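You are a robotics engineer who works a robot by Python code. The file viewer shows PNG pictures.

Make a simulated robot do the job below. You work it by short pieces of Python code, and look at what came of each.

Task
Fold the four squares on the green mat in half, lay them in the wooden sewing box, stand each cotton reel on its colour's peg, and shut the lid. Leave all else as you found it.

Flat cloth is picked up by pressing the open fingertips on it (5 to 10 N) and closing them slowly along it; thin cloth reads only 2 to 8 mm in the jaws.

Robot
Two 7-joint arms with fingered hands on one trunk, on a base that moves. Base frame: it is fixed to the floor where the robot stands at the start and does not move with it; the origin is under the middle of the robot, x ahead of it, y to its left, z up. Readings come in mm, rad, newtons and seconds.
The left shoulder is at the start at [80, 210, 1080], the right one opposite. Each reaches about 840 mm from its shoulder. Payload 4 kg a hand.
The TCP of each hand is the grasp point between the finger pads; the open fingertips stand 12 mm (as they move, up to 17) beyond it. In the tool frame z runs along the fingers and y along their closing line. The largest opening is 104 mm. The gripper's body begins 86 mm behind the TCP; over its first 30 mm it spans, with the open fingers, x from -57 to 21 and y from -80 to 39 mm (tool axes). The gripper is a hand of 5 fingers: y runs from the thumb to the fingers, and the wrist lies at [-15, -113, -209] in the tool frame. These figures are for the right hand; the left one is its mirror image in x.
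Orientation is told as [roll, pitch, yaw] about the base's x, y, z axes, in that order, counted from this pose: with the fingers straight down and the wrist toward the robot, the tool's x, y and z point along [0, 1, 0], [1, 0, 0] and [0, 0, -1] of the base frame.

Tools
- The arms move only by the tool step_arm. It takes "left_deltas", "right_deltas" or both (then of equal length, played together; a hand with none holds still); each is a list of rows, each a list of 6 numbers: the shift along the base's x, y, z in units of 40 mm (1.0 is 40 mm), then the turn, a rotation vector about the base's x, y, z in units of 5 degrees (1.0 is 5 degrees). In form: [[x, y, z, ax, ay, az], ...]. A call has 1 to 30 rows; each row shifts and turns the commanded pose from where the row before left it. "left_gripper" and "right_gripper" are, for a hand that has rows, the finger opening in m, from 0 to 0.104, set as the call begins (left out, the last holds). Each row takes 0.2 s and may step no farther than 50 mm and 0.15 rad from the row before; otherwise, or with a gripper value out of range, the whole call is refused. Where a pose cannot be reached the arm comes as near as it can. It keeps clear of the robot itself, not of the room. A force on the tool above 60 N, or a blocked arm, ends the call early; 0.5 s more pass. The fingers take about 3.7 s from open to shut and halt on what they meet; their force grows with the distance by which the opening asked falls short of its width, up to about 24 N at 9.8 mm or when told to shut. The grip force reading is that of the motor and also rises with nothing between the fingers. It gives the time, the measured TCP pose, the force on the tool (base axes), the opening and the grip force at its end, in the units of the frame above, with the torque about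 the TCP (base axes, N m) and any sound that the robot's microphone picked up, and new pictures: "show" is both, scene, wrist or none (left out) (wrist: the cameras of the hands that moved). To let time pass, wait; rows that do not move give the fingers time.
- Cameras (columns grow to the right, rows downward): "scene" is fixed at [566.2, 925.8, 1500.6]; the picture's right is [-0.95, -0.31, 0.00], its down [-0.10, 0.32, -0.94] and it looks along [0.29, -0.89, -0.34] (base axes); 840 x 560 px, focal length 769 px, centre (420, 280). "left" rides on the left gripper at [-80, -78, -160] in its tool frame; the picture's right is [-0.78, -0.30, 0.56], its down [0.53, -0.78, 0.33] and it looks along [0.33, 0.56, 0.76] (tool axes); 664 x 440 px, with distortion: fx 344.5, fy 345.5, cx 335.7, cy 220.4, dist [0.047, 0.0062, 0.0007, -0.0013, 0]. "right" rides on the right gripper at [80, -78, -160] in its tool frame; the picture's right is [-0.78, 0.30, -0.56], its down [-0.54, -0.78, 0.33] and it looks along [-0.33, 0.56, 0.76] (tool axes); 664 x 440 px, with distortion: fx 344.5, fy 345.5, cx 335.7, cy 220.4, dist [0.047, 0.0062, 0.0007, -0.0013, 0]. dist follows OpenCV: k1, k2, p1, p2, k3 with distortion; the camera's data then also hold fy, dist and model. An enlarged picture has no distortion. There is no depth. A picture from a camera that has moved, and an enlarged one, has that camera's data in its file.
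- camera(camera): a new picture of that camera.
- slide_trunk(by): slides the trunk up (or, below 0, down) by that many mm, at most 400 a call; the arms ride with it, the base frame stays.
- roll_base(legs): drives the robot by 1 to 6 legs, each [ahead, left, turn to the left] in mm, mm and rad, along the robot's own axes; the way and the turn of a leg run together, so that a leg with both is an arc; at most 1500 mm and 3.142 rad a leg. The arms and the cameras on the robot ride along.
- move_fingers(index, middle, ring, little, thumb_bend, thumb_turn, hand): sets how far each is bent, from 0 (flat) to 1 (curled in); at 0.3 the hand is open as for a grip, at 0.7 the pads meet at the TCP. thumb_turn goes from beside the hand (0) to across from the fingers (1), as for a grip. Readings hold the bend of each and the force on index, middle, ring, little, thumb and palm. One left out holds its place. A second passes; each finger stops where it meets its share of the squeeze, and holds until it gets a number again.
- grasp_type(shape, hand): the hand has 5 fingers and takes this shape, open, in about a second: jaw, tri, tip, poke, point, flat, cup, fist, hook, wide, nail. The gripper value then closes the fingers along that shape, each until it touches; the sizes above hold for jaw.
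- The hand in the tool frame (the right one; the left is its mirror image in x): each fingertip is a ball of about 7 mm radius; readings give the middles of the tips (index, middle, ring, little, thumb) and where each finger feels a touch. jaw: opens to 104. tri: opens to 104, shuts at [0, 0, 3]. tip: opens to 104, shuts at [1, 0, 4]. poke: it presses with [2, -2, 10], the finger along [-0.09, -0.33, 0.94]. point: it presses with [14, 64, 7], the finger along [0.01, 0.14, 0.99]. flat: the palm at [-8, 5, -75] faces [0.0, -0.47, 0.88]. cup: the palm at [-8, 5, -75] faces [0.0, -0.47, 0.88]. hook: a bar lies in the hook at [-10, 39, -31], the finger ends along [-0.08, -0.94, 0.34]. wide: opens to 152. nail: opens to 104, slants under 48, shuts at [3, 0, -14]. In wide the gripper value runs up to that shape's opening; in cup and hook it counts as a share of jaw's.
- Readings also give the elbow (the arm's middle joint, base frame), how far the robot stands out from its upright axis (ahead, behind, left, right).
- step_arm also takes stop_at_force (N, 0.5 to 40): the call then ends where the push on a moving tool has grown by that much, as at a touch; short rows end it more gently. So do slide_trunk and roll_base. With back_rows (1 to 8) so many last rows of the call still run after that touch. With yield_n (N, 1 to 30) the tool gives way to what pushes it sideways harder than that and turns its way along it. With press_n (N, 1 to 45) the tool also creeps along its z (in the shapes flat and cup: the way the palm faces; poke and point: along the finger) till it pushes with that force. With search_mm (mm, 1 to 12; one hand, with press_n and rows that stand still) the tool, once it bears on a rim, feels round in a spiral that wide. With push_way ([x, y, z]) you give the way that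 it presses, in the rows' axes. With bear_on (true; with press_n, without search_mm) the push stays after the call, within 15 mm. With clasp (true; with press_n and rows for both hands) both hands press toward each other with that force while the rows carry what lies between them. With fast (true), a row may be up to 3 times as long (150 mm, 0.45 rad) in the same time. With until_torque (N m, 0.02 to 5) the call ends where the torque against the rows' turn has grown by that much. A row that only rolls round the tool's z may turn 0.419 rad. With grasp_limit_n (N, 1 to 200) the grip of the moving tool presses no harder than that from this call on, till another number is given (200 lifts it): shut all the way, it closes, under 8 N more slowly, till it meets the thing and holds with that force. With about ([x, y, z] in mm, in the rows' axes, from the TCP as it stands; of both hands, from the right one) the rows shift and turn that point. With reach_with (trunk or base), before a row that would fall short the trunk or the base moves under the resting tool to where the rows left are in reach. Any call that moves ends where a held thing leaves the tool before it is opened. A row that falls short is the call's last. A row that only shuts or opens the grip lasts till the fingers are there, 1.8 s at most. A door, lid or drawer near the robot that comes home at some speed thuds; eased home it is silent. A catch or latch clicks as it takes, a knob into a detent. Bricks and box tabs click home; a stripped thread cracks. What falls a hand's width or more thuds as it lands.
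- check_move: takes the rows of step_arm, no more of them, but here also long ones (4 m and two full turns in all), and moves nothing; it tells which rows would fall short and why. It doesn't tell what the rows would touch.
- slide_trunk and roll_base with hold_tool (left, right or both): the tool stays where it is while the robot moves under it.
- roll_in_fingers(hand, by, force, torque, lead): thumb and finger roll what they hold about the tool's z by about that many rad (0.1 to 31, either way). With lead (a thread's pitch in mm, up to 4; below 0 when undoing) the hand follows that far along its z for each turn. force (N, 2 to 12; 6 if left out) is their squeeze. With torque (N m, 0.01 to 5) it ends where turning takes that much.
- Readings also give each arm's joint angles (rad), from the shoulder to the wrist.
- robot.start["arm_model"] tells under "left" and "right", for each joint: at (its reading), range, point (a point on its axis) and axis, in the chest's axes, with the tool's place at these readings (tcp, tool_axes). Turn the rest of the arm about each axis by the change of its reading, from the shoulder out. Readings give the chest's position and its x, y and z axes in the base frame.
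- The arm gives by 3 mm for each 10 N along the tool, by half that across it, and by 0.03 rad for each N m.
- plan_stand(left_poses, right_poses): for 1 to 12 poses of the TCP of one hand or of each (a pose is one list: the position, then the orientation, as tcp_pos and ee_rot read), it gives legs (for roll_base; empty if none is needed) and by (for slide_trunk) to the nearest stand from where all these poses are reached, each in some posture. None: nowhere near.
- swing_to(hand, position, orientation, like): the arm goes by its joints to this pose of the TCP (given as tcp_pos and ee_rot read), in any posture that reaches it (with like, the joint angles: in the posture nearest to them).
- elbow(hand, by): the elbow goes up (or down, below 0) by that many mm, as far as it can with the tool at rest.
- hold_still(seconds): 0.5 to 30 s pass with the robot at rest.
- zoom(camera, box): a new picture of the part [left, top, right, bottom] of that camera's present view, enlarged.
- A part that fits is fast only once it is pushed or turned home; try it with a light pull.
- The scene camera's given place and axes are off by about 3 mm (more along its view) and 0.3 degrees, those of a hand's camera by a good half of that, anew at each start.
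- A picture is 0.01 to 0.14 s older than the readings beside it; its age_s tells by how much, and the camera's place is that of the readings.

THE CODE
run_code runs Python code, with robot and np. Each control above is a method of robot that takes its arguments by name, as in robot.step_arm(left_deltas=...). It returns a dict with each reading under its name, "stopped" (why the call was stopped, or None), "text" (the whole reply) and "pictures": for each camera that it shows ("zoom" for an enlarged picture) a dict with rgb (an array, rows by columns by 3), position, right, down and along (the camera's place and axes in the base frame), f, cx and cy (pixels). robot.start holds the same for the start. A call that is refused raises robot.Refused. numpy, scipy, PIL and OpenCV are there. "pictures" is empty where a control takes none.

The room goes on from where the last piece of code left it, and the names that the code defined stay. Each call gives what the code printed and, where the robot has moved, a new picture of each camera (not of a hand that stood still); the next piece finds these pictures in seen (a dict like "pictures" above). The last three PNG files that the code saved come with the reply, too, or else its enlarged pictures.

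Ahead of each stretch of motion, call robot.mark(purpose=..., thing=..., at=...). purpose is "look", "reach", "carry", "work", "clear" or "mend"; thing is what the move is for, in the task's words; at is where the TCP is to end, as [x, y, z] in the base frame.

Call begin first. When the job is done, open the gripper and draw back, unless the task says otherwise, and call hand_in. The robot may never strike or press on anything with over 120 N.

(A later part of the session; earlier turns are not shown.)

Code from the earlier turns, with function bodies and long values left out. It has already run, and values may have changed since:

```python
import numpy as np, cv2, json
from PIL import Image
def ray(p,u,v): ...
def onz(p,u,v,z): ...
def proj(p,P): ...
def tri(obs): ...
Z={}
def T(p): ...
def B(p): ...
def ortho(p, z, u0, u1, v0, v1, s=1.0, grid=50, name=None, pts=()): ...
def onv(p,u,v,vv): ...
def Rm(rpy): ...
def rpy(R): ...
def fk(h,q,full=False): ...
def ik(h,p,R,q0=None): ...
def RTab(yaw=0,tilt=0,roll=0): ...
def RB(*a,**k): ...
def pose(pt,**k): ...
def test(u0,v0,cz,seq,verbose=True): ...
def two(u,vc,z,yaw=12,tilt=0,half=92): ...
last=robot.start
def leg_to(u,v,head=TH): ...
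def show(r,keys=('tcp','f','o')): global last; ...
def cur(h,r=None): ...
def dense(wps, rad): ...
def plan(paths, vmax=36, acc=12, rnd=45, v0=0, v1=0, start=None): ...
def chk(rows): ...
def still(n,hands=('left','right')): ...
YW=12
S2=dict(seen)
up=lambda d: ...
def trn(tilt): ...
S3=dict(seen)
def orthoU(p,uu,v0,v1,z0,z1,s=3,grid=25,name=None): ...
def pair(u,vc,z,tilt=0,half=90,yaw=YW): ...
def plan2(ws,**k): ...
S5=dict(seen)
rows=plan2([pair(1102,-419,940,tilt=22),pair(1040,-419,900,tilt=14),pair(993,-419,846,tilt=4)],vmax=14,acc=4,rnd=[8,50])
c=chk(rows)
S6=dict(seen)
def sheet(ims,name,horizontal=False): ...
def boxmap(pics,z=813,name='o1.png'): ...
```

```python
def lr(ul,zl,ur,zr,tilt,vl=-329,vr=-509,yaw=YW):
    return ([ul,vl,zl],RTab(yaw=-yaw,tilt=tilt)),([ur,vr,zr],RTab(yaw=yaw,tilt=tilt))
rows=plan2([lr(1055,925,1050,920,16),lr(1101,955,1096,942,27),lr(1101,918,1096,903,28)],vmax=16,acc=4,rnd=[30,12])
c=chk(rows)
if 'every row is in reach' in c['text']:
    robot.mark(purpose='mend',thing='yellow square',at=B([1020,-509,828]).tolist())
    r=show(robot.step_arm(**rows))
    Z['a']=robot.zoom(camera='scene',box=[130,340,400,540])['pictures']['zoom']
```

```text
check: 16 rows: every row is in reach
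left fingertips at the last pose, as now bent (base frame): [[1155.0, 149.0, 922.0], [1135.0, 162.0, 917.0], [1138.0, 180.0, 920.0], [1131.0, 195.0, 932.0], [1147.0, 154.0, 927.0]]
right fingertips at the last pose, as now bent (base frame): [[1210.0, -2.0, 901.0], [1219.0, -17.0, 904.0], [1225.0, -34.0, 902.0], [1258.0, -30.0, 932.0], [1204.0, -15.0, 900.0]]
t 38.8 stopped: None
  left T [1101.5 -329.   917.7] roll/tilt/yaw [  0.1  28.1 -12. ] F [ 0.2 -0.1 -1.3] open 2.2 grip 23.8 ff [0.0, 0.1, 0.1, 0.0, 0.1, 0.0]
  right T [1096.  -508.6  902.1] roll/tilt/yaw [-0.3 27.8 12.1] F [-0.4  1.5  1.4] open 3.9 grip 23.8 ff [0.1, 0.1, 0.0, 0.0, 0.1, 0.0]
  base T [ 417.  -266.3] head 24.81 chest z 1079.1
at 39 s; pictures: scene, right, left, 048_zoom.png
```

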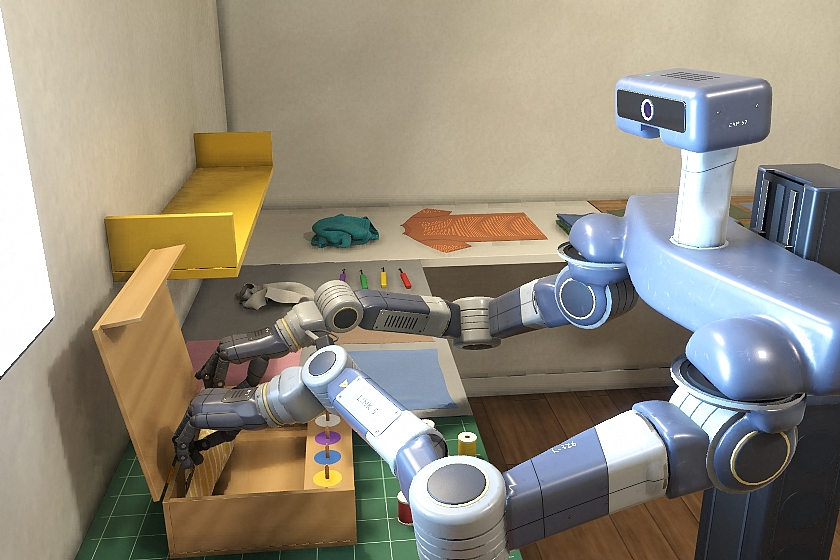

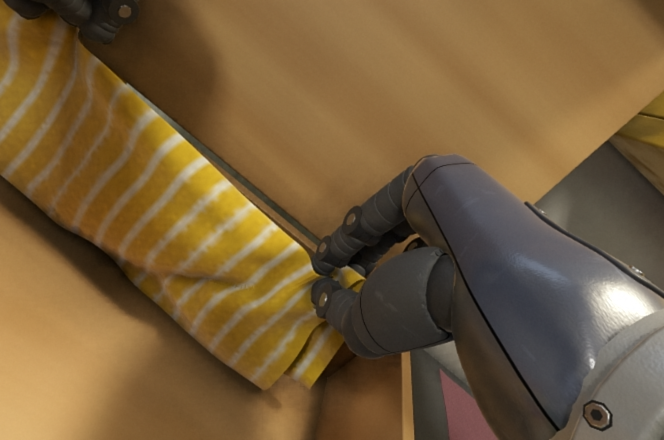

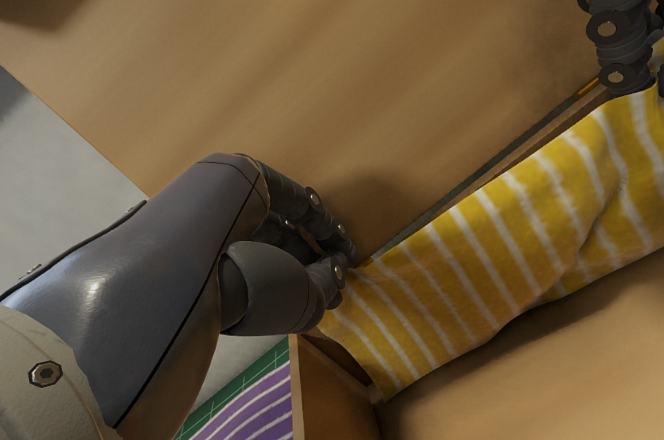

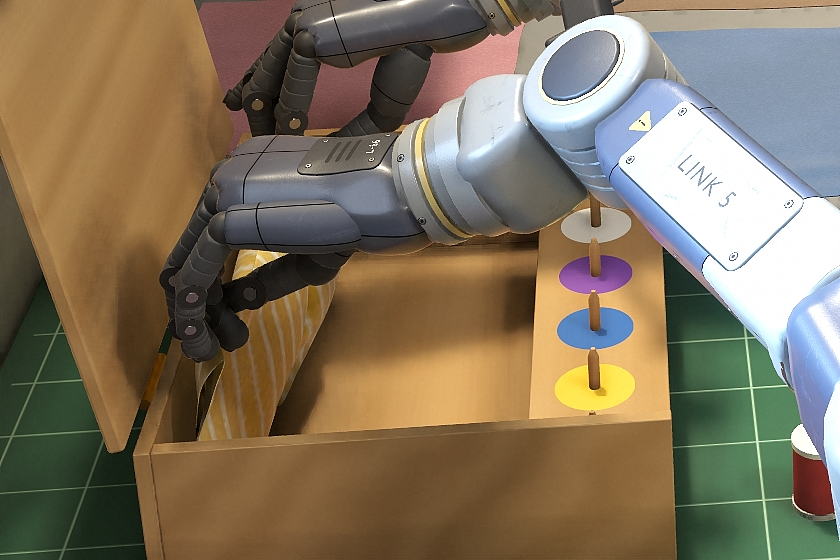

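```python
rows=plan2([lr(1050,882,1058,872,16),lr(1002,829,1024,829,4)],vmax=12,acc=4,rnd=[40])
c=chk(rows)
if 'every row is in reach' in c['text']:
    robot.mark(purpose='carry',thing='yellow square',at=B([1024,-509,829]).tolist())
    r=show(robot.step_arm(**rows,show='wrist'))
    boxmap([r['pictures']['left'],r['pictures']['right']])
```

```text
check: 14 rows: every row is in reach
left fingertips at the last pose, as now bent (base frame): [[1065.0, 109.0, 827.0], [1044.0, 121.0, 829.0], [1048.0, 140.0, 830.0], [1046.0, 156.0, 842.0], [1059.0, 113.0, 834.0]]
right fingertips at the last pose, as now bent (base frame): [[1144.0, -33.0, 824.0], [1154.0, -48.0, 828.0], [1160.0, -64.0, 828.0], [1200.0, -55.0, 844.0], [1138.0, -45.0, 829.0]]
t 42.2 stopped: None
  left T [1002.1 -329.2  829.7] roll/tilt/yaw [  0.1   4.  -11.9] F [ 0.4  0.  -0.8] open 2.2 grip 24.2 ff [0.0, 0.0, 0.1, 0.0, 0.0, 0.0]
  right T [1023.9 -509.2  830. ] roll/tilt/yaw [ 0.1  4.5 12. ] F [0.7 2.5 1.1] open 3.9 grip 23.5 ff [0.0, 0.1, 0.0, 0.1, 0.0, 0.0]
  base T [ 417.  -266.3] head 24.81 chest z 1078.8
at 42 s; pictures: scene, right, left, o1.png
```

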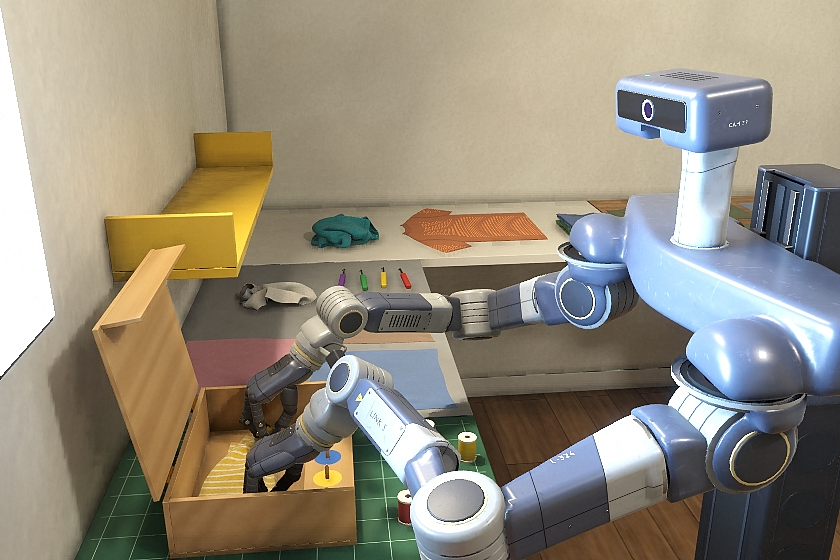

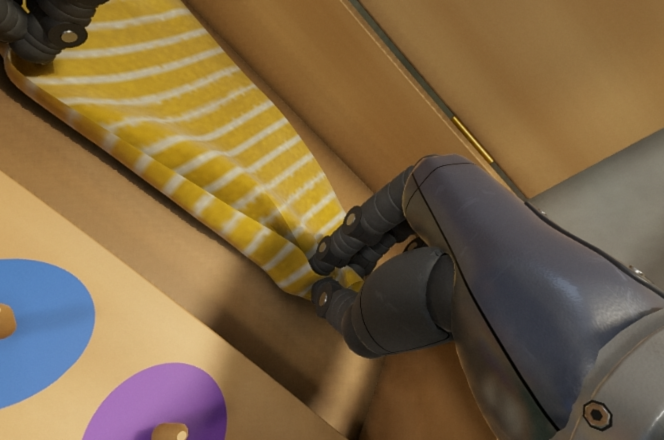

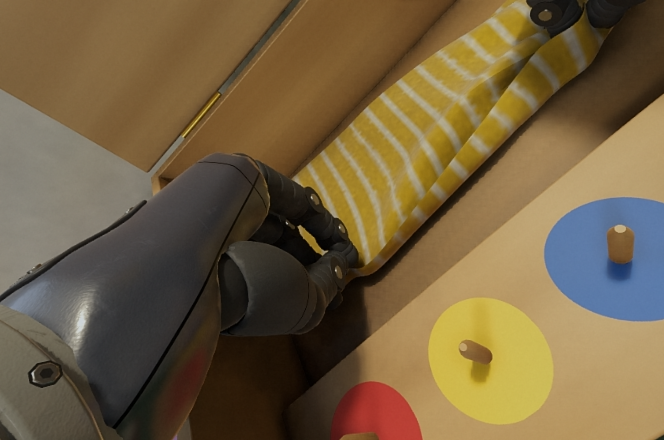

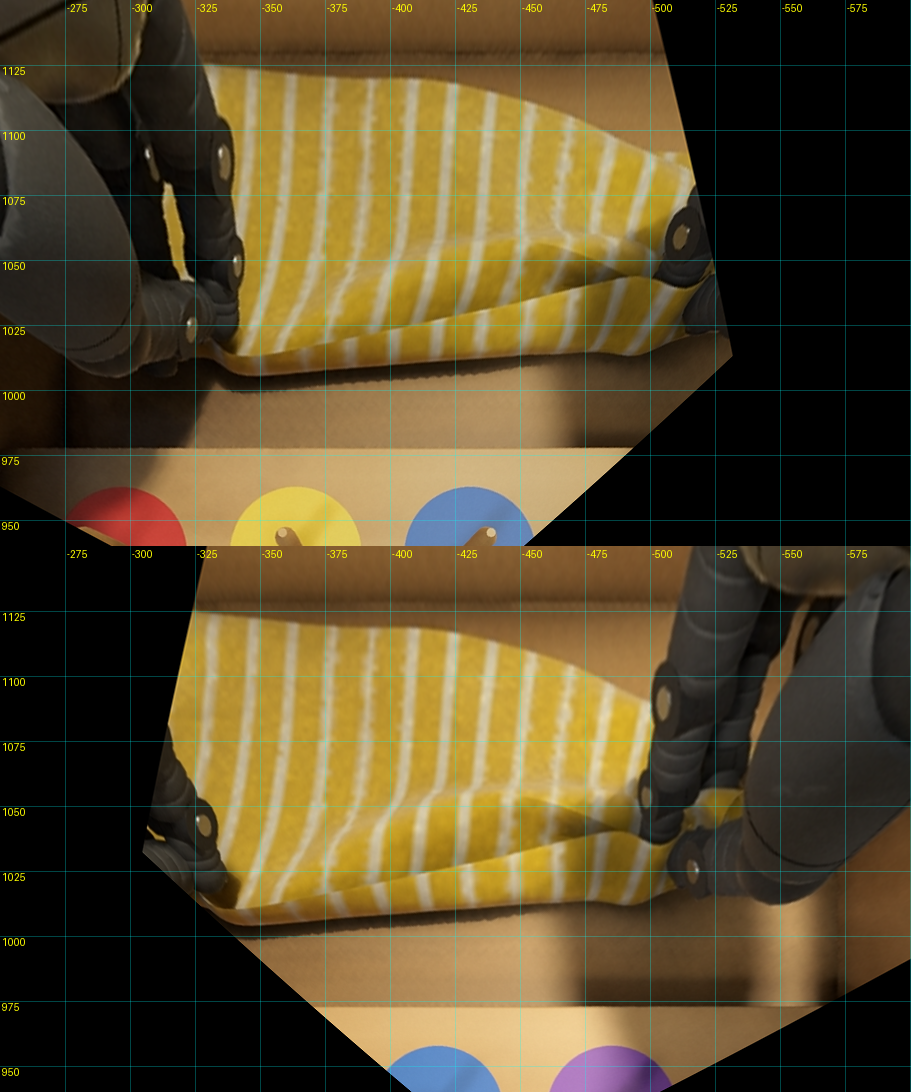

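```python
robot.mark(purpose='clear',thing='yellow square',at=B([1005,-509,930]).tolist())
r=show(robot.step_arm(**still(2),left_gripper=0.024,right_gripper=0.030,show='wrist'))
boxmap([r['pictures']['left'],r['pictures']['right']]); print(r['left_fingertips'],r['right_fingertips'])
```

```text
t 43.6 stopped: None
  left T [1002.3 -329.3  829.8] roll/tilt/yaw [  0.1   4.  -11.9] F [ 0.4  0.2 -0.8] open 22.7 grip 0.0 ff [0.0, 0.1, 0.0, 0.1, 0.0, 0.0]
  right T [1024.1 -509.5  829.2] roll/tilt/yaw [ 0.1  4.5 12. ] F [ 0.8  2.6 -0.5] open 29.7 grip 0.1 ff [0.0, 0.0, 0.0, 0.0, 0.0, 0.0]
  base T [ 417.  -266.3] head 24.81 chest z 1078.7
[[-6.5, 19.3, 3.6], [10.7, 18.9, 3.9], [27.9, 20.3, -0.5], [42.2, 22.0, -12.1], [-0.2, -19.8, 3.1]] [[6.8, 22.0, 4.5], [-10.6, 21.7, 3.6], [-27.8, 23.1, 1.2], [-42.0, 24.5, -12.0], [0.4, -22.7, 2.9]]
at 44 s; pictures: scene, right, left, o1.png
```

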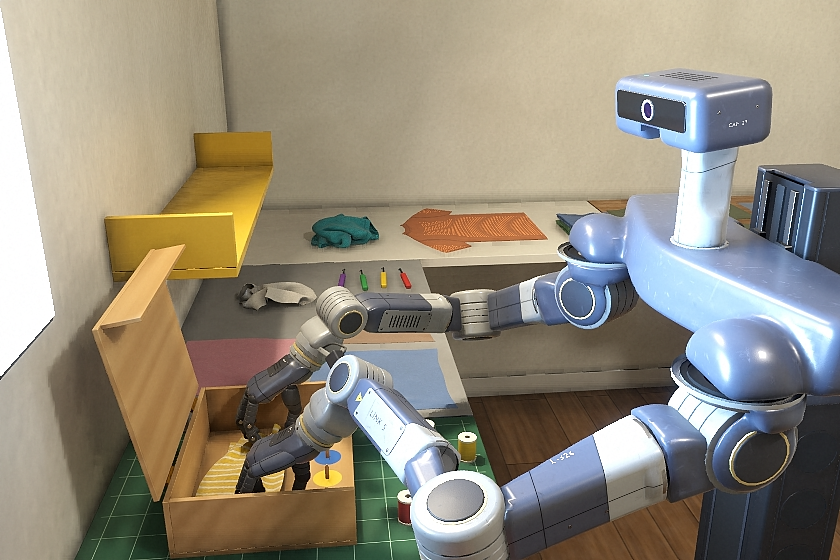

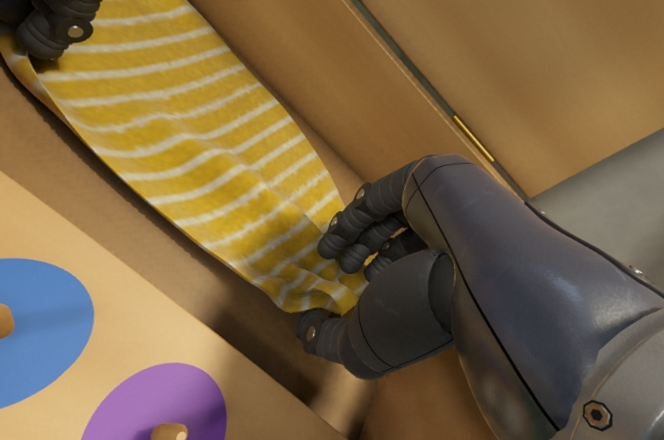

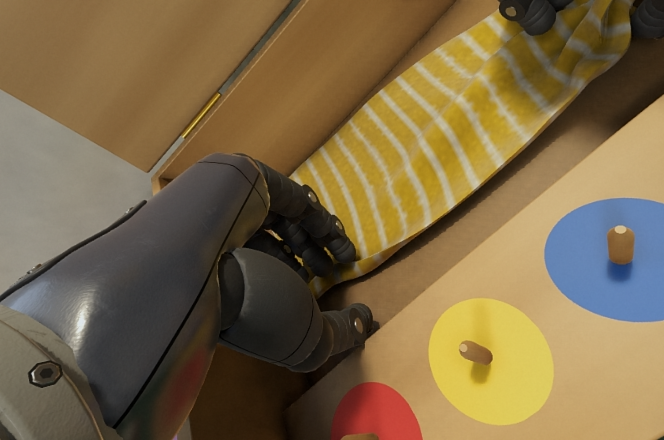

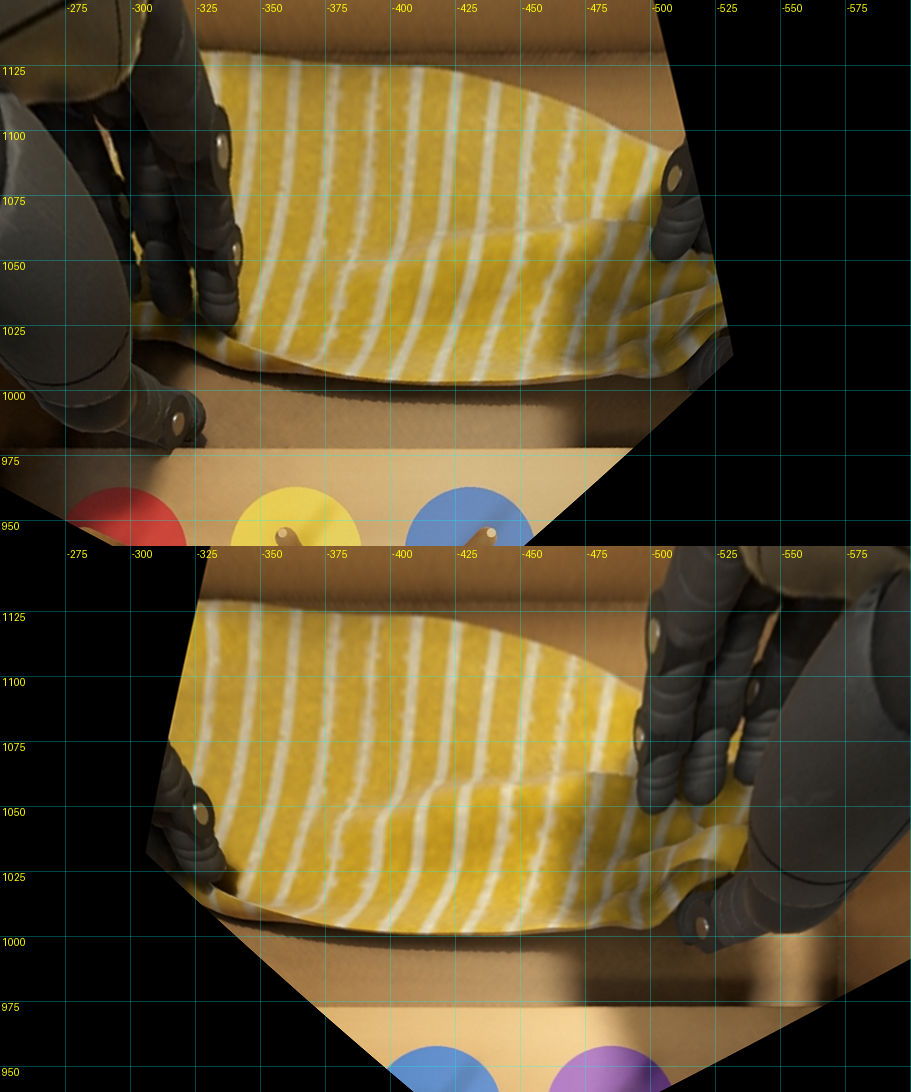

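```python
rows=plan2([lr(996,833,1001,833,4),lr(994,880,997,880,4),lr(1000,960,1000,960,4,vl=-315,vr=-497)],vmax=24,acc=6,rnd=[8,20])
c=chk(rows)
if 'every row is in reach' in c['text']:
    r=show(robot.step_arm(**rows,show='wrist'))
    boxmap([r['pictures']['left'],r['pictures']['right']])
    Z['a']=robot.zoom(camera='scene',box=[170,380,350,500])['pictures']['zoom']; Image.fromarray(Z['a']['rgb']).save('z.png')
```

```text
check: 10 rows: every row is in reach
left fingertips at the last pose, as now bent (base frame): [[1061.0, 122.0, 957.0], [1057.0, 139.0, 957.0], [1054.0, 156.0, 961.0], [1051.0, 170.0, 973.0], [1021.0, 120.0, 955.0]]
right fingertips at the last pose, as now bent (base frame): [[1130.0, -24.0, 957.0], [1140.0, -37.0, 957.0], [1151.0, -51.0, 960.0], [1160.0, -61.0, 973.0], [1098.0, -55.0, 955.0]]
t 46.1 stopped: None
  left T [ 999.4 -314.5  959.9] roll/tilt/yaw [ -0.4   4.  -11.9] F [ 0.1  0.4 -0.5] open 23.0 grip 0.0 ff [0.0, 0.0, 0.1, 0.0, 0.0, 0.0]
  right T [ 999.8 -496.9  959.8] roll/tilt/yaw [-0.1  3.8 11.9] F [-0.5  1.1 -2.6] open 29.7 grip 0.1 ff [0.0, 0.1, 0.0, 0.0, 0.0, 0.0]
  base T [ 417.  -266.3] head 24.81 chest z 1079.0
at 46 s; pictures: scene, right, left, o1.png, z.png
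```

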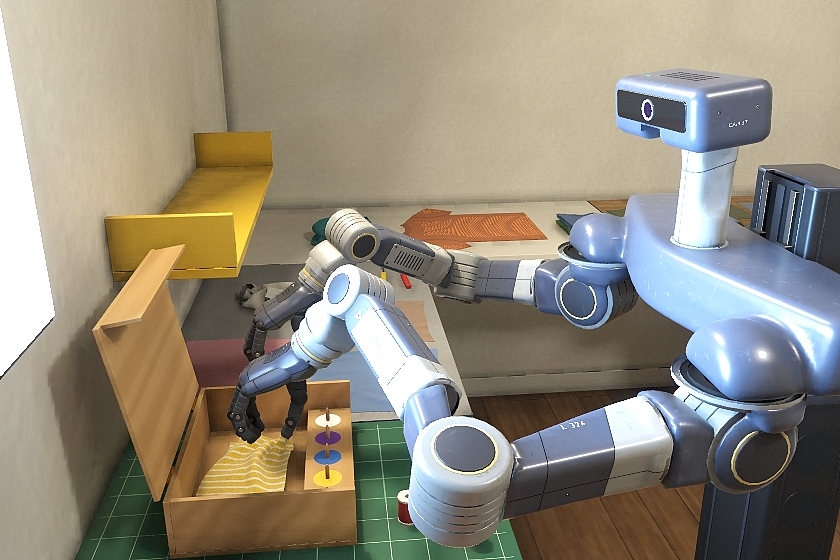

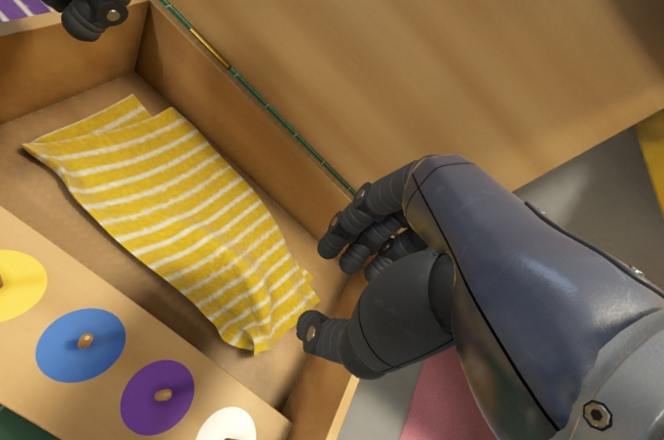

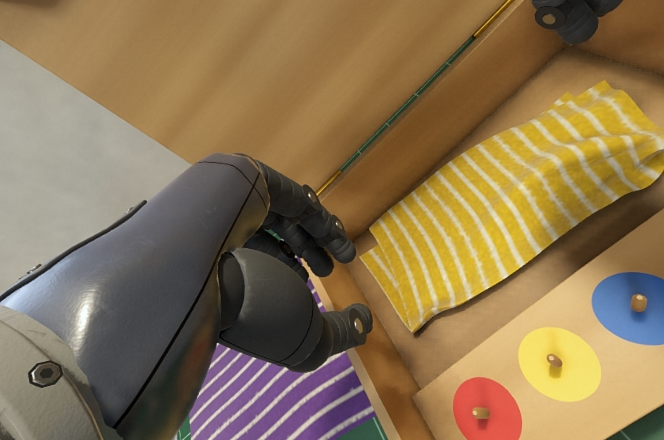

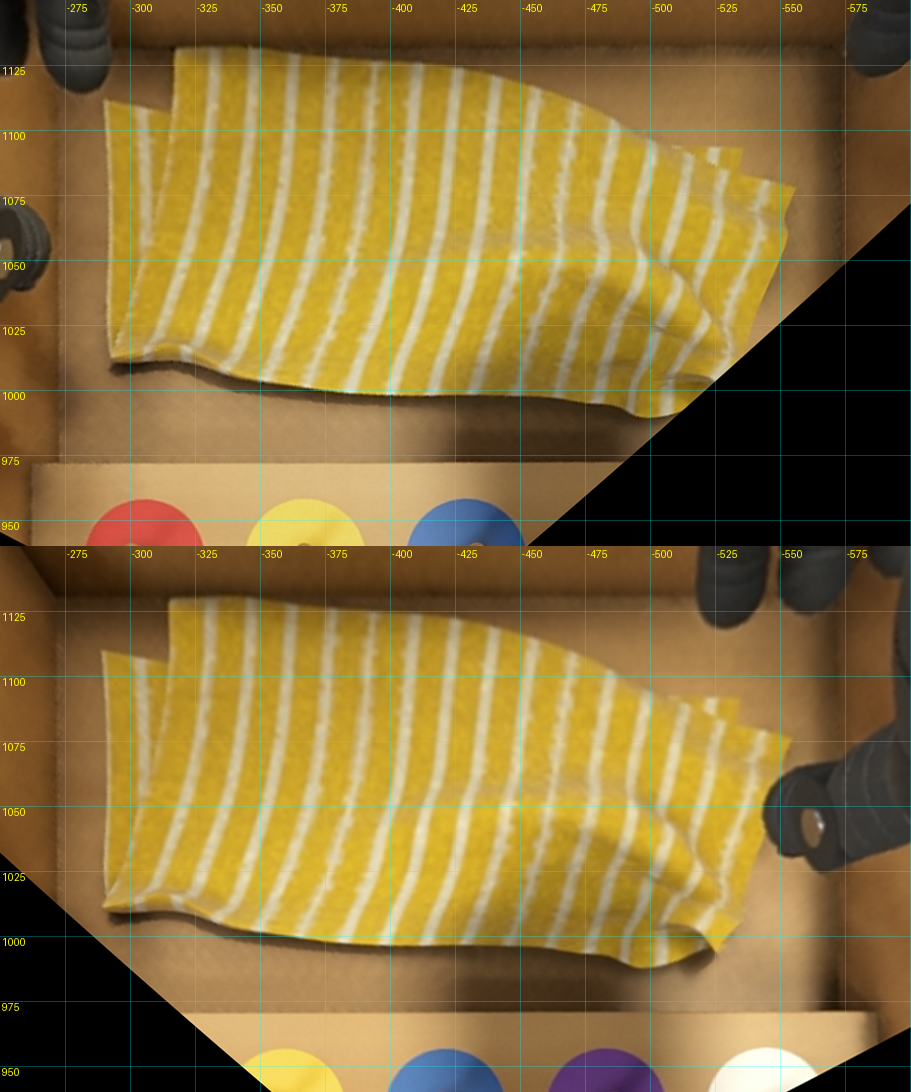

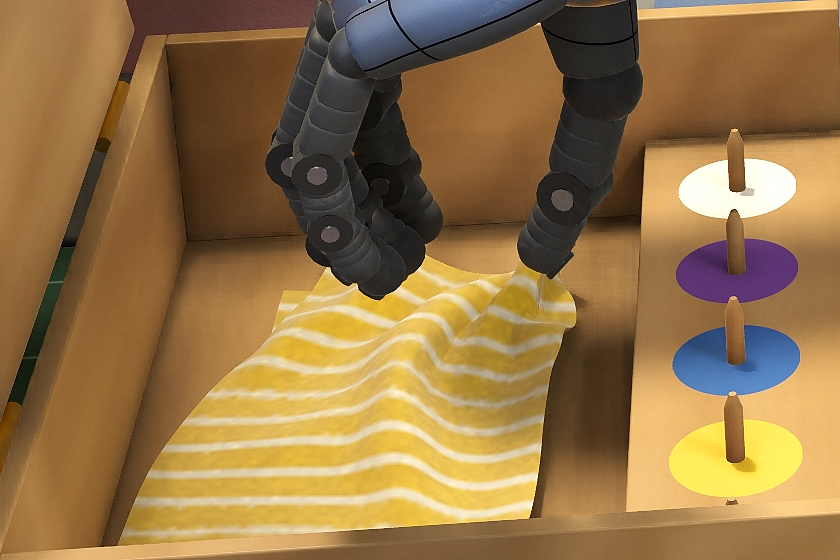

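```python
S7=dict(seen)
RLs=RTab(yaw=-12,tilt=14)
rows=plan({'left':[([1080,-357,885],RLs),([1088,-358,832],RLs)]},vmax=24,acc=6,rnd=30)
c=chk(rows)
if 'every row is in reach' in c['text']:
    robot.mark(purpose='mend',thing='yellow square',at=B([1078,-338,822]).tolist())
    r=show(robot.step_arm(**rows,left_gripper=0.012))
    r=show(robot.step_arm(left_deltas=[up([0,0,-4])]+[[0]*6]*3,press_n=3))
    a=robot.camera(camera='right')['pictures']['right']; b=robot.camera(camera='left')['pictures']['left']
    boxmap([b,a])
```

```text
check: 11 rows: every row is in reach
left fingertips at the last pose, as now bent (base frame): [[1160.0, 119.0, 832.0], [1156.0, 136.0, 832.0], [1153.0, 152.0, 837.0], [1148.0, 166.0, 848.0], [1121.0, 117.0, 824.0]]
t 48.6 stopped: None
  left T [1087.7 -358.4  831.2] roll/tilt/yaw [  0.4  13.9 -12.1] F [-0.6 -1.1 -0.4] open 11.2 grip 0.1 ff [0.1, 0.1, 0.0, 0.1, 0.0, 0.0]
  right T [ 999.9 -496.9  959.9] roll/tilt/yaw [-0.1  3.8 12. ] F [-0.2  1.5 -2.9] open 29.7 grip 0.0 ff [0.0, 0.1, 0.1, 0.0, 0.1, 0.0]
  base T [ 417.  -266.3] head 24.81 chest z 1080.1
t 49.7 stopped: None
  left T [1089.3 -358.7  824.2] roll/tilt/yaw [  0.3  14.  -12.1] F [-0.4  0.2  4. ] open 11.2 grip 0.0 ff [0.1, 0.1, 0.0, 0.0, 0.1, 0.0]
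  right T [ 999.6 -496.8  960.2] roll/tilt/yaw [-0.1  3.8 12. ] F [-0.2  1.6 -2.9] open 29.7 grip 0.0 ff [0.0, 0.0, 0.0, 0.0, 0.0, 0.0]
  base T [ 417.  -266.3] head 24.81 chest z 1080.2
at 50 s; pictures: scene, left, o1.png
```

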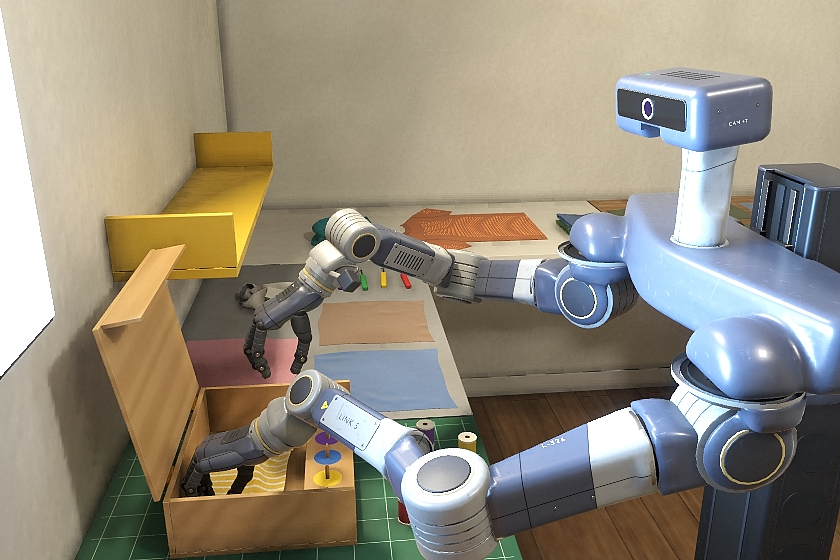

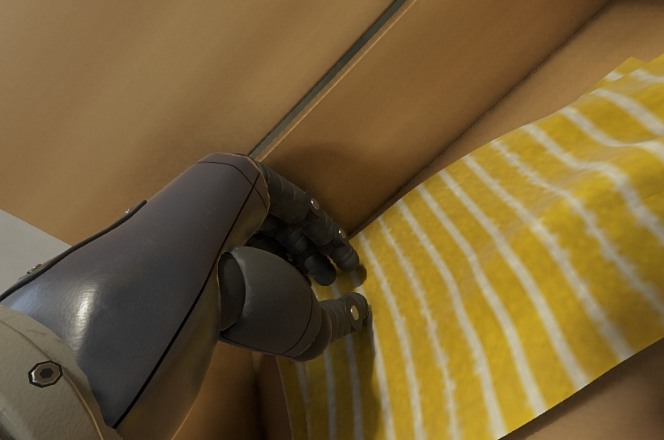

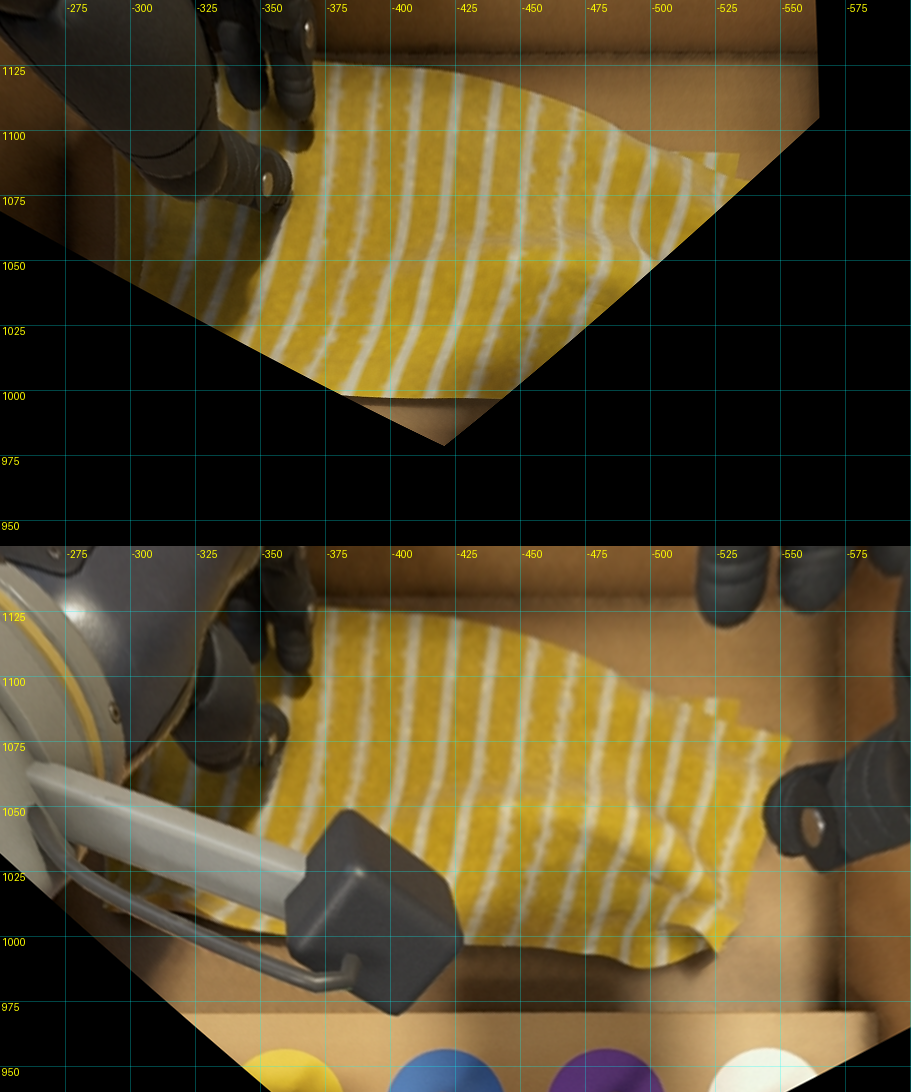

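```python
r=show(robot.step_arm(left_deltas=[up([-2,3.5,0])]*4,press_n=2.5))
a=robot.camera(camera='right')['pictures']['right']; b=robot.camera(camera='left')['pictures']['left']
boxmap([b,a])
```

```text
t 51.0 stopped: None
  left T [1081.8 -344.8  822.8] roll/tilt/yaw [  0.3  14.  -12.1] F [ 0.8 -2.   3.3] open 13.7 grip 0.0 ff [0.0, 0.0, 0.1, 0.0, 0.1, 0.0]
  right T [ 999.7 -496.9  960.1] roll/tilt/yaw [-0.1  3.8 12. ] F [-0.4  2.1 -2.4] open 29.7 grip 0.0 ff [0.1, 0.0, 0.0, 0.0, 0.0, 0.0]
  base T [ 417.1 -266.3] head 24.81 chest z 1080.1
at 51 s; pictures: scene, left, o1.png
```

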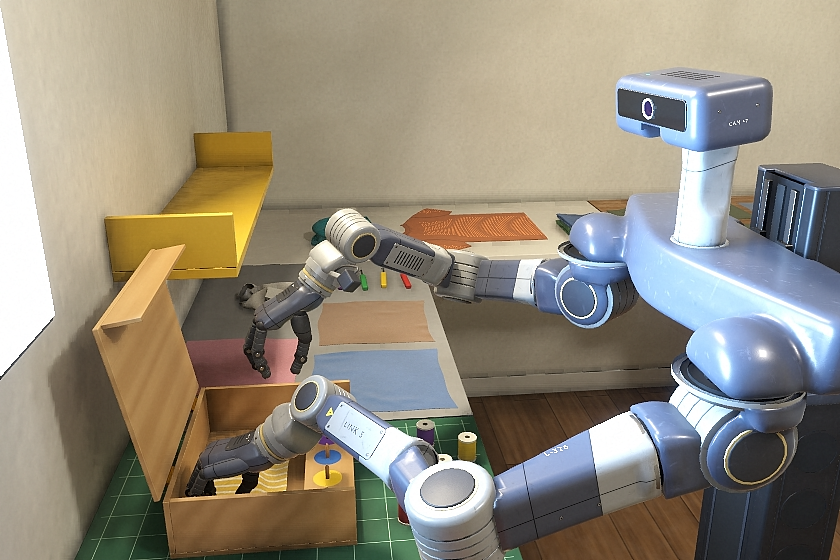

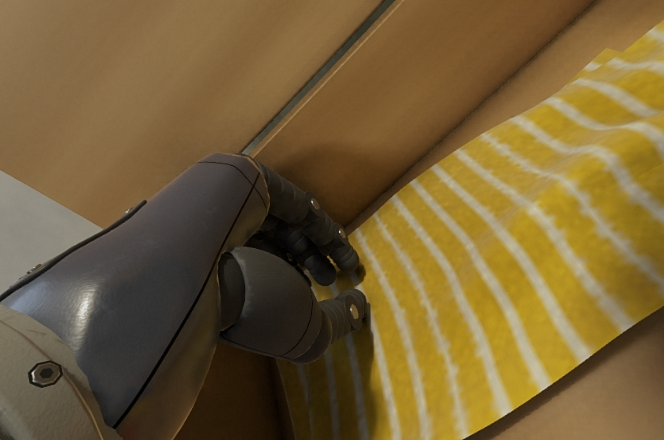

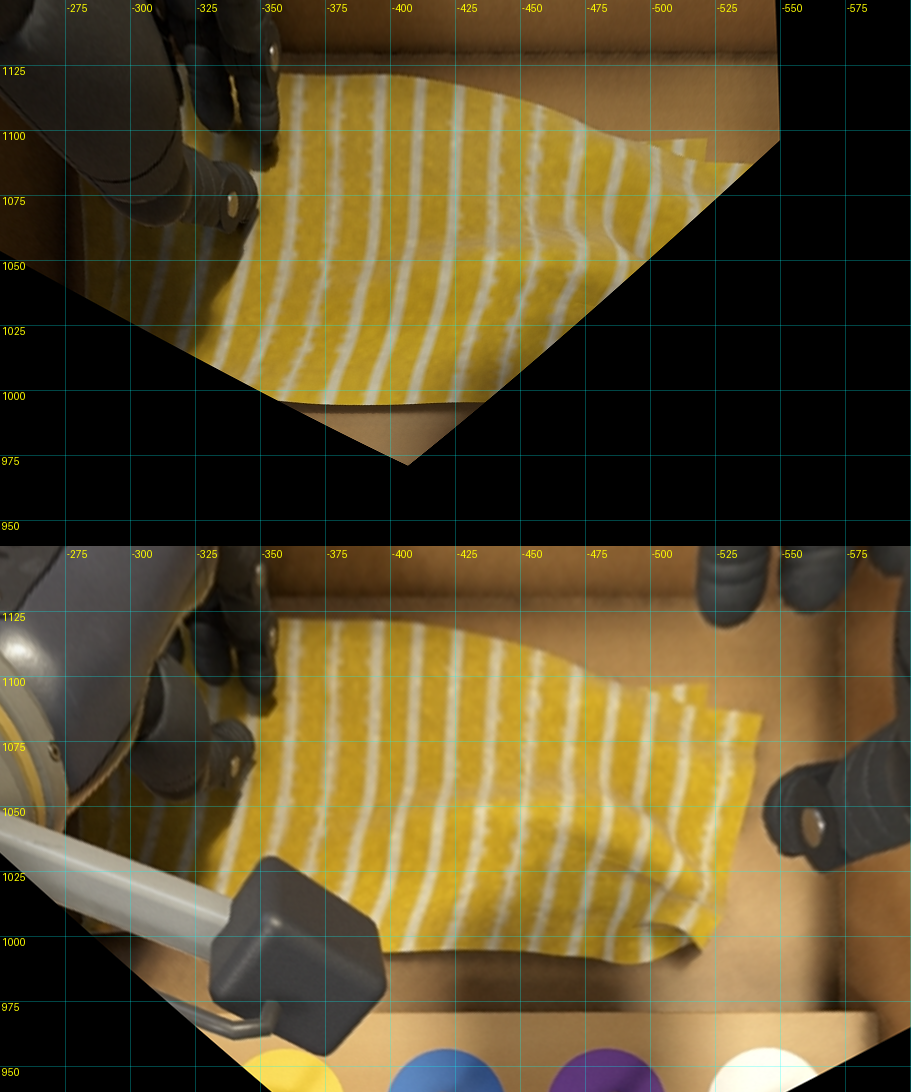

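```python
r=show(robot.step_arm(left_deltas=[up([-3,-1.2,0])]+[up([-5,-2,0])]*4+[up([-3,-1.2,0])],press_n=2.5))
a=robot.camera(camera='right')['pictures']['right']; b=robot.camera(camera='left')['pictures']['left']
boxmap([b,a]); print(r['left_fingertips'])
```

```text
t 52.7 stopped: None
  left T [1056.7 -354.4  823.9] roll/tilt/yaw [  0.4  14.1 -12.1] F [1.6 0.9 5.3] open 11.5 grip 0.0 ff [0.1, 0.0, 0.0, 0.0, 0.8, 0.0]
  right T [ 999.6 -496.6  960.2] roll/tilt/yaw [-0.1  3.8 12. ] F [-0.5  2.1 -2.5] open 29.7 grip 0.0 ff [0.0, 0.0, 0.1, 0.0, 0.1, 0.0]
  base T [ 417.  -266.3] head 24.81 chest z 1080.2
[[-5.6, 12.3, 3.7], [10.8, 12.6, 3.5], [28.5, 13.5, 0.7], [41.5, 16.5, -11.5], [0.0, -13.8, 3.0]]
at 53 s; pictures: scene, left, o1.png
```

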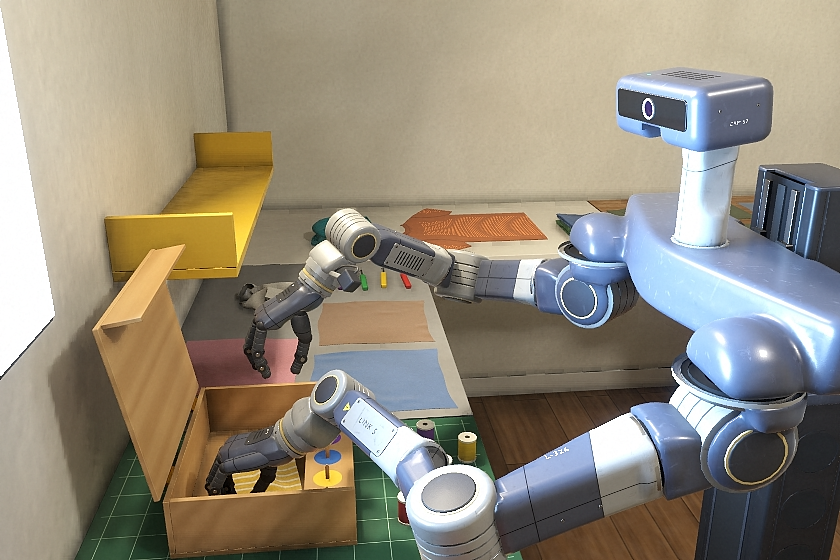

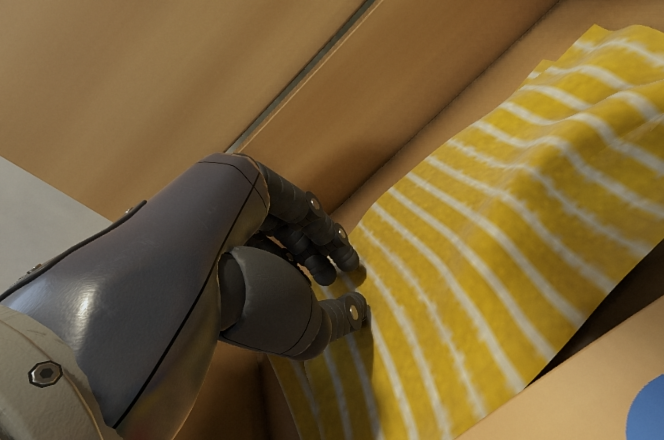

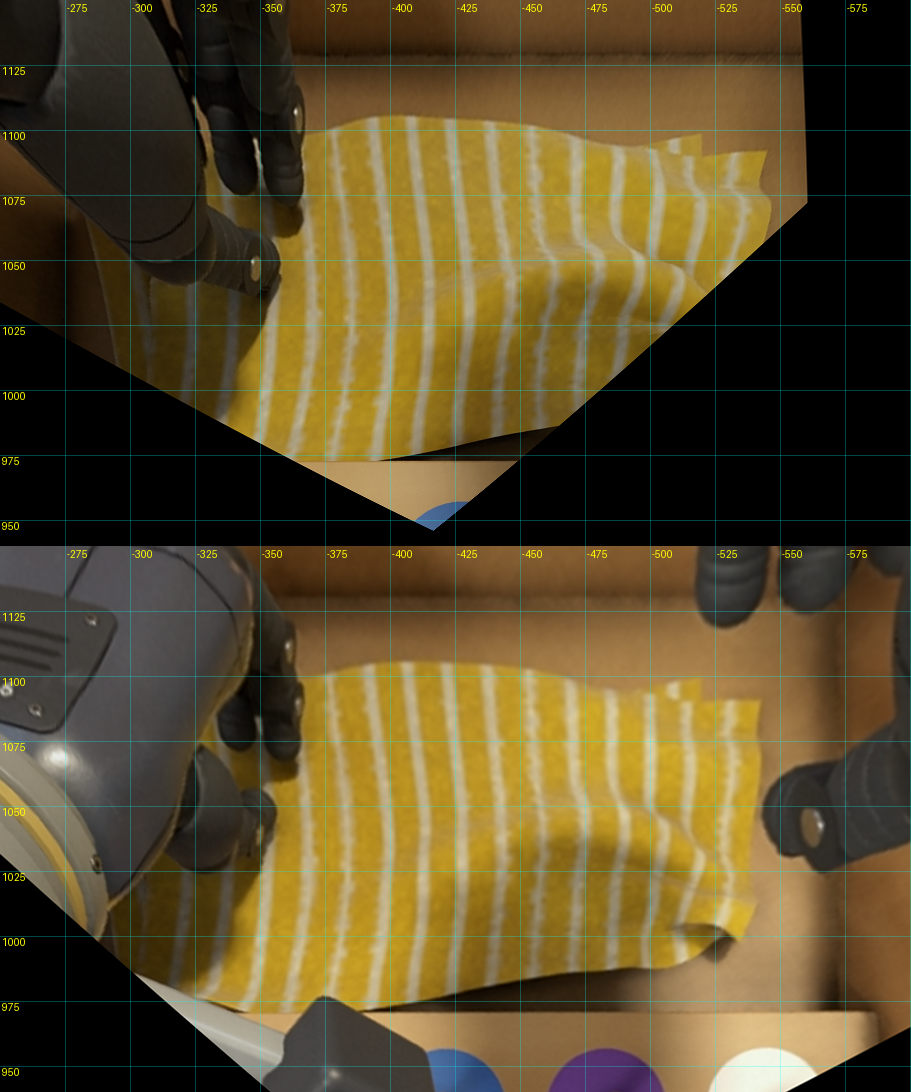

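```python
R2=RTab(yaw=-6,tilt=30)
rows=plan({'left':[([1060,-358,845],RTab(yaw=-11,tilt=18)),([1096,-379,846],R2),([1098,-380,832],R2)]},vmax=20,acc=6,rnd=[10,8])
c=chk(rows)
if 'every row is in reach' in c['text']:
    r=show(robot.step_arm(**rows,left_gripper=0.004)); print(r['left_fingertips'])
    a=robot.camera(camera='right')['pictures']['right']; b=robot.camera(camera='left')['pictures']['left']
    def tipsT(h,r=None):
        r=r or last; p,R=cur(h,r); return p+np.array(r[h+'_fingertips'])@R.T
    print(tipsT('left'))
    sheet([ortho(p,812,940,1150,-600,-250,s=2.6,grid=25,pts=[tipsT('left')[4]]) for p in (b,a)],'o1.png')
```

```text
check: 8 rows: every row is in reach
left fingertips at the last pose, as now bent (base frame): [[1172.0, 103.0, 831.0], [1166.0, 119.0, 831.0], [1160.0, 135.0, 835.0], [1151.0, 147.0, 846.0], [1148.0, 101.0, 819.0]]
t 54.6 stopped: None
  left T [1097.5 -380.7  828.6] roll/tilt/yaw [-0.2 29.8 -6.1] F [-1.3  0.3  0. ] open 2.8 grip 0.0 ff [0.1, 0.0, 0.0, 0.0, 0.1, 0.0]
  right T [1000.  -496.7  960. ] roll/tilt/yaw [-0.1  3.8 12. ] F [-0.5  2.2 -2.6] open 29.7 grip 0.0 ff [0.0, 0.1, 0.1, 0.0, 0.1, 0.1]
  base T [ 417.  -266.3] head 24.81 chest z 1079.9
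[[-5.8, 9.3, 4.0], [10.6, 8.7, 3.9], [27.8, 10.6, 0.0], [42.4, 12.2, -12.3], [-0.4, -9.9, 2.6]]
[[1106.87 -387.5   829.76]
 [1108.06 -371.13  829.51]
 [1109.62 -353.99  833.79]
 [1106.5  -338.94  845.23]
 [1090.19 -380.29  821.43]]
at 55 s; pictures: scene, left, o1.png
```

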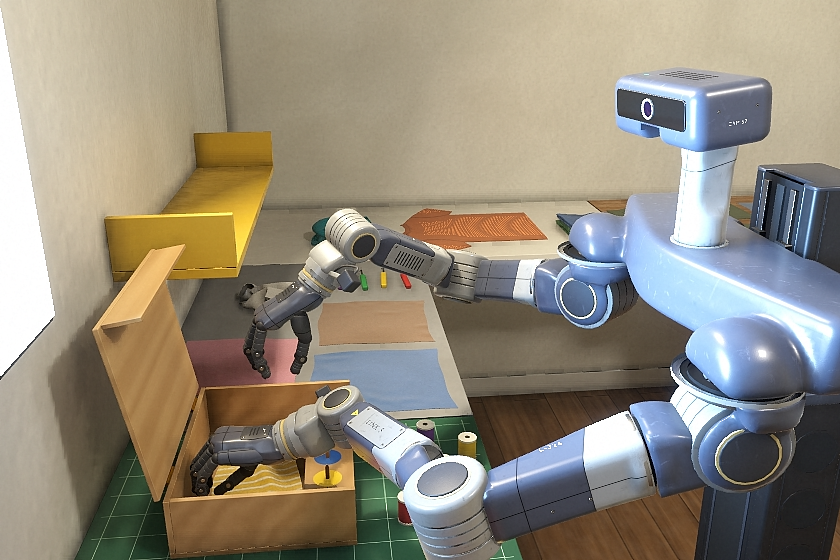

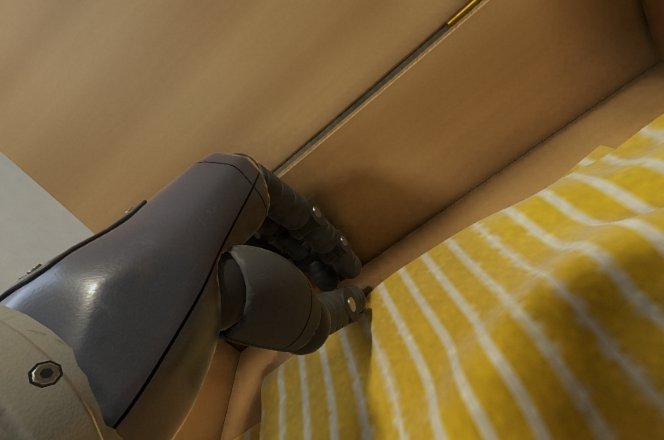

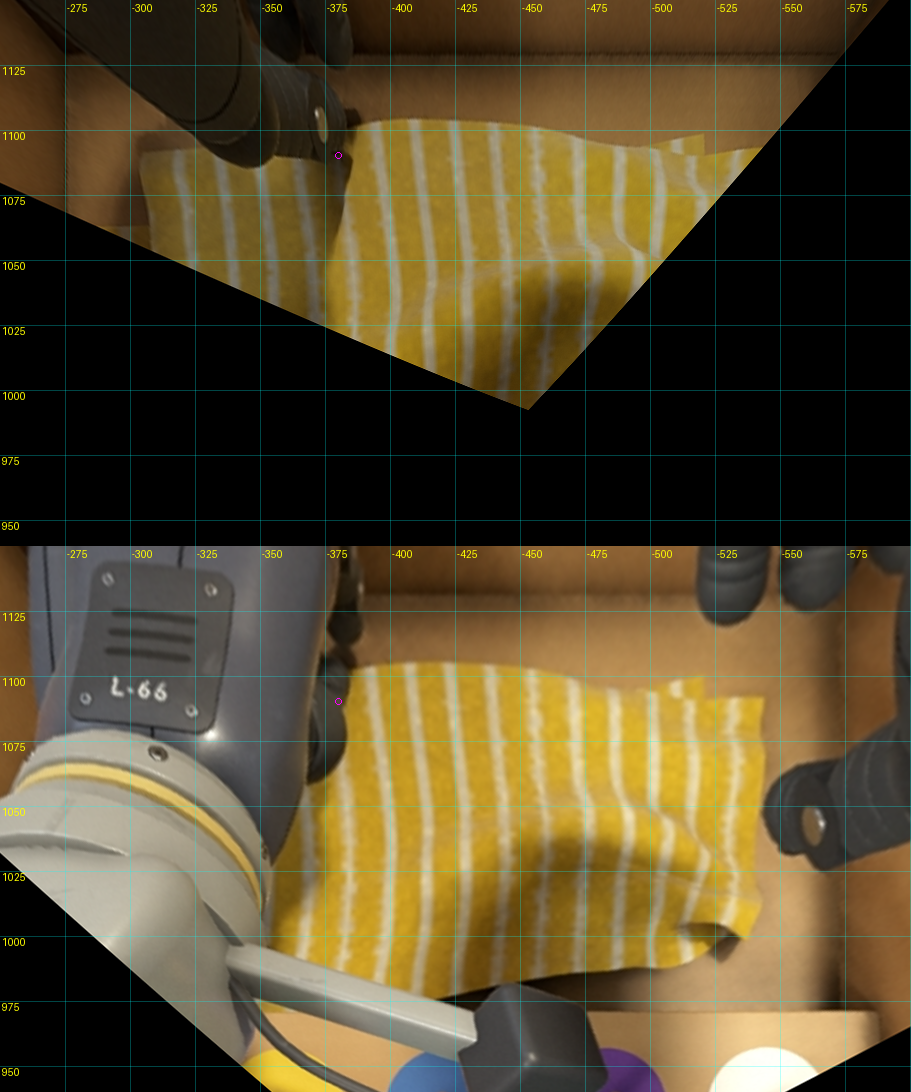

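```python
r=show(robot.step_arm(left_deltas=[up([2.5,0,-3])]+[[0]*6]*2,press_n=2.5,push_way=[0,0,-1]))
r=show(robot.step_arm(left_deltas=[up([-1.2,3.5,0])]*4,press_n=2.5,push_way=[0,0,-1]))
a=robot.camera(camera='right')['pictures']['right']; b=robot.camera(camera='left')['pictures']['left']
sheet([ortho(p,812,940,1150,-600,-250,s=2.6,grid=25,pts=[tipsT('left')[4]]) for p in (b,a)],'o1.png')
```

```text
t 55.6 stopped: None
  left T [1099.5 -380.4  823.6] roll/tilt/yaw [-0.2 29.8 -6.1] F [-1.5  0.1  3.3] open 2.8 grip 0.0 ff [0.1, 0.0, 0.0, 0.0, 2.5, 0.0]
  right T [ 999.7 -496.8  960.1] roll/tilt/yaw [-0.1  3.8 12. ] F [-0.4  2.3 -2.5] open 29.7 grip 0.0 ff [0.1, 0.1, 0.0, 0.1, 0.0, 0.1]
  base T [ 417.  -266.3] head 24.81 chest z 1080.0
t 56.8 stopped: None
  left T [1095.1 -368.   824.5] roll/tilt/yaw [-0.3 29.9 -6.1] F [-0.1 -0.9  3.2] open 3.4 grip 0.1 ff [0.0, 0.0, 0.0, 0.0, 3.1, 0.0]
  right T [ 999.8 -496.9  960.1] roll/tilt/yaw [-0.1  3.8 11.9] F [-0.5  2.1 -2.6] open 29.7 grip 0.0 ff [0.0, 0.0, 0.1, 0.0, 0.0, 0.1]
  base T [ 416.9 -266.4] head 24.81 chest z 1080.0
at 57 s; pictures: scene, left, o1.png
```

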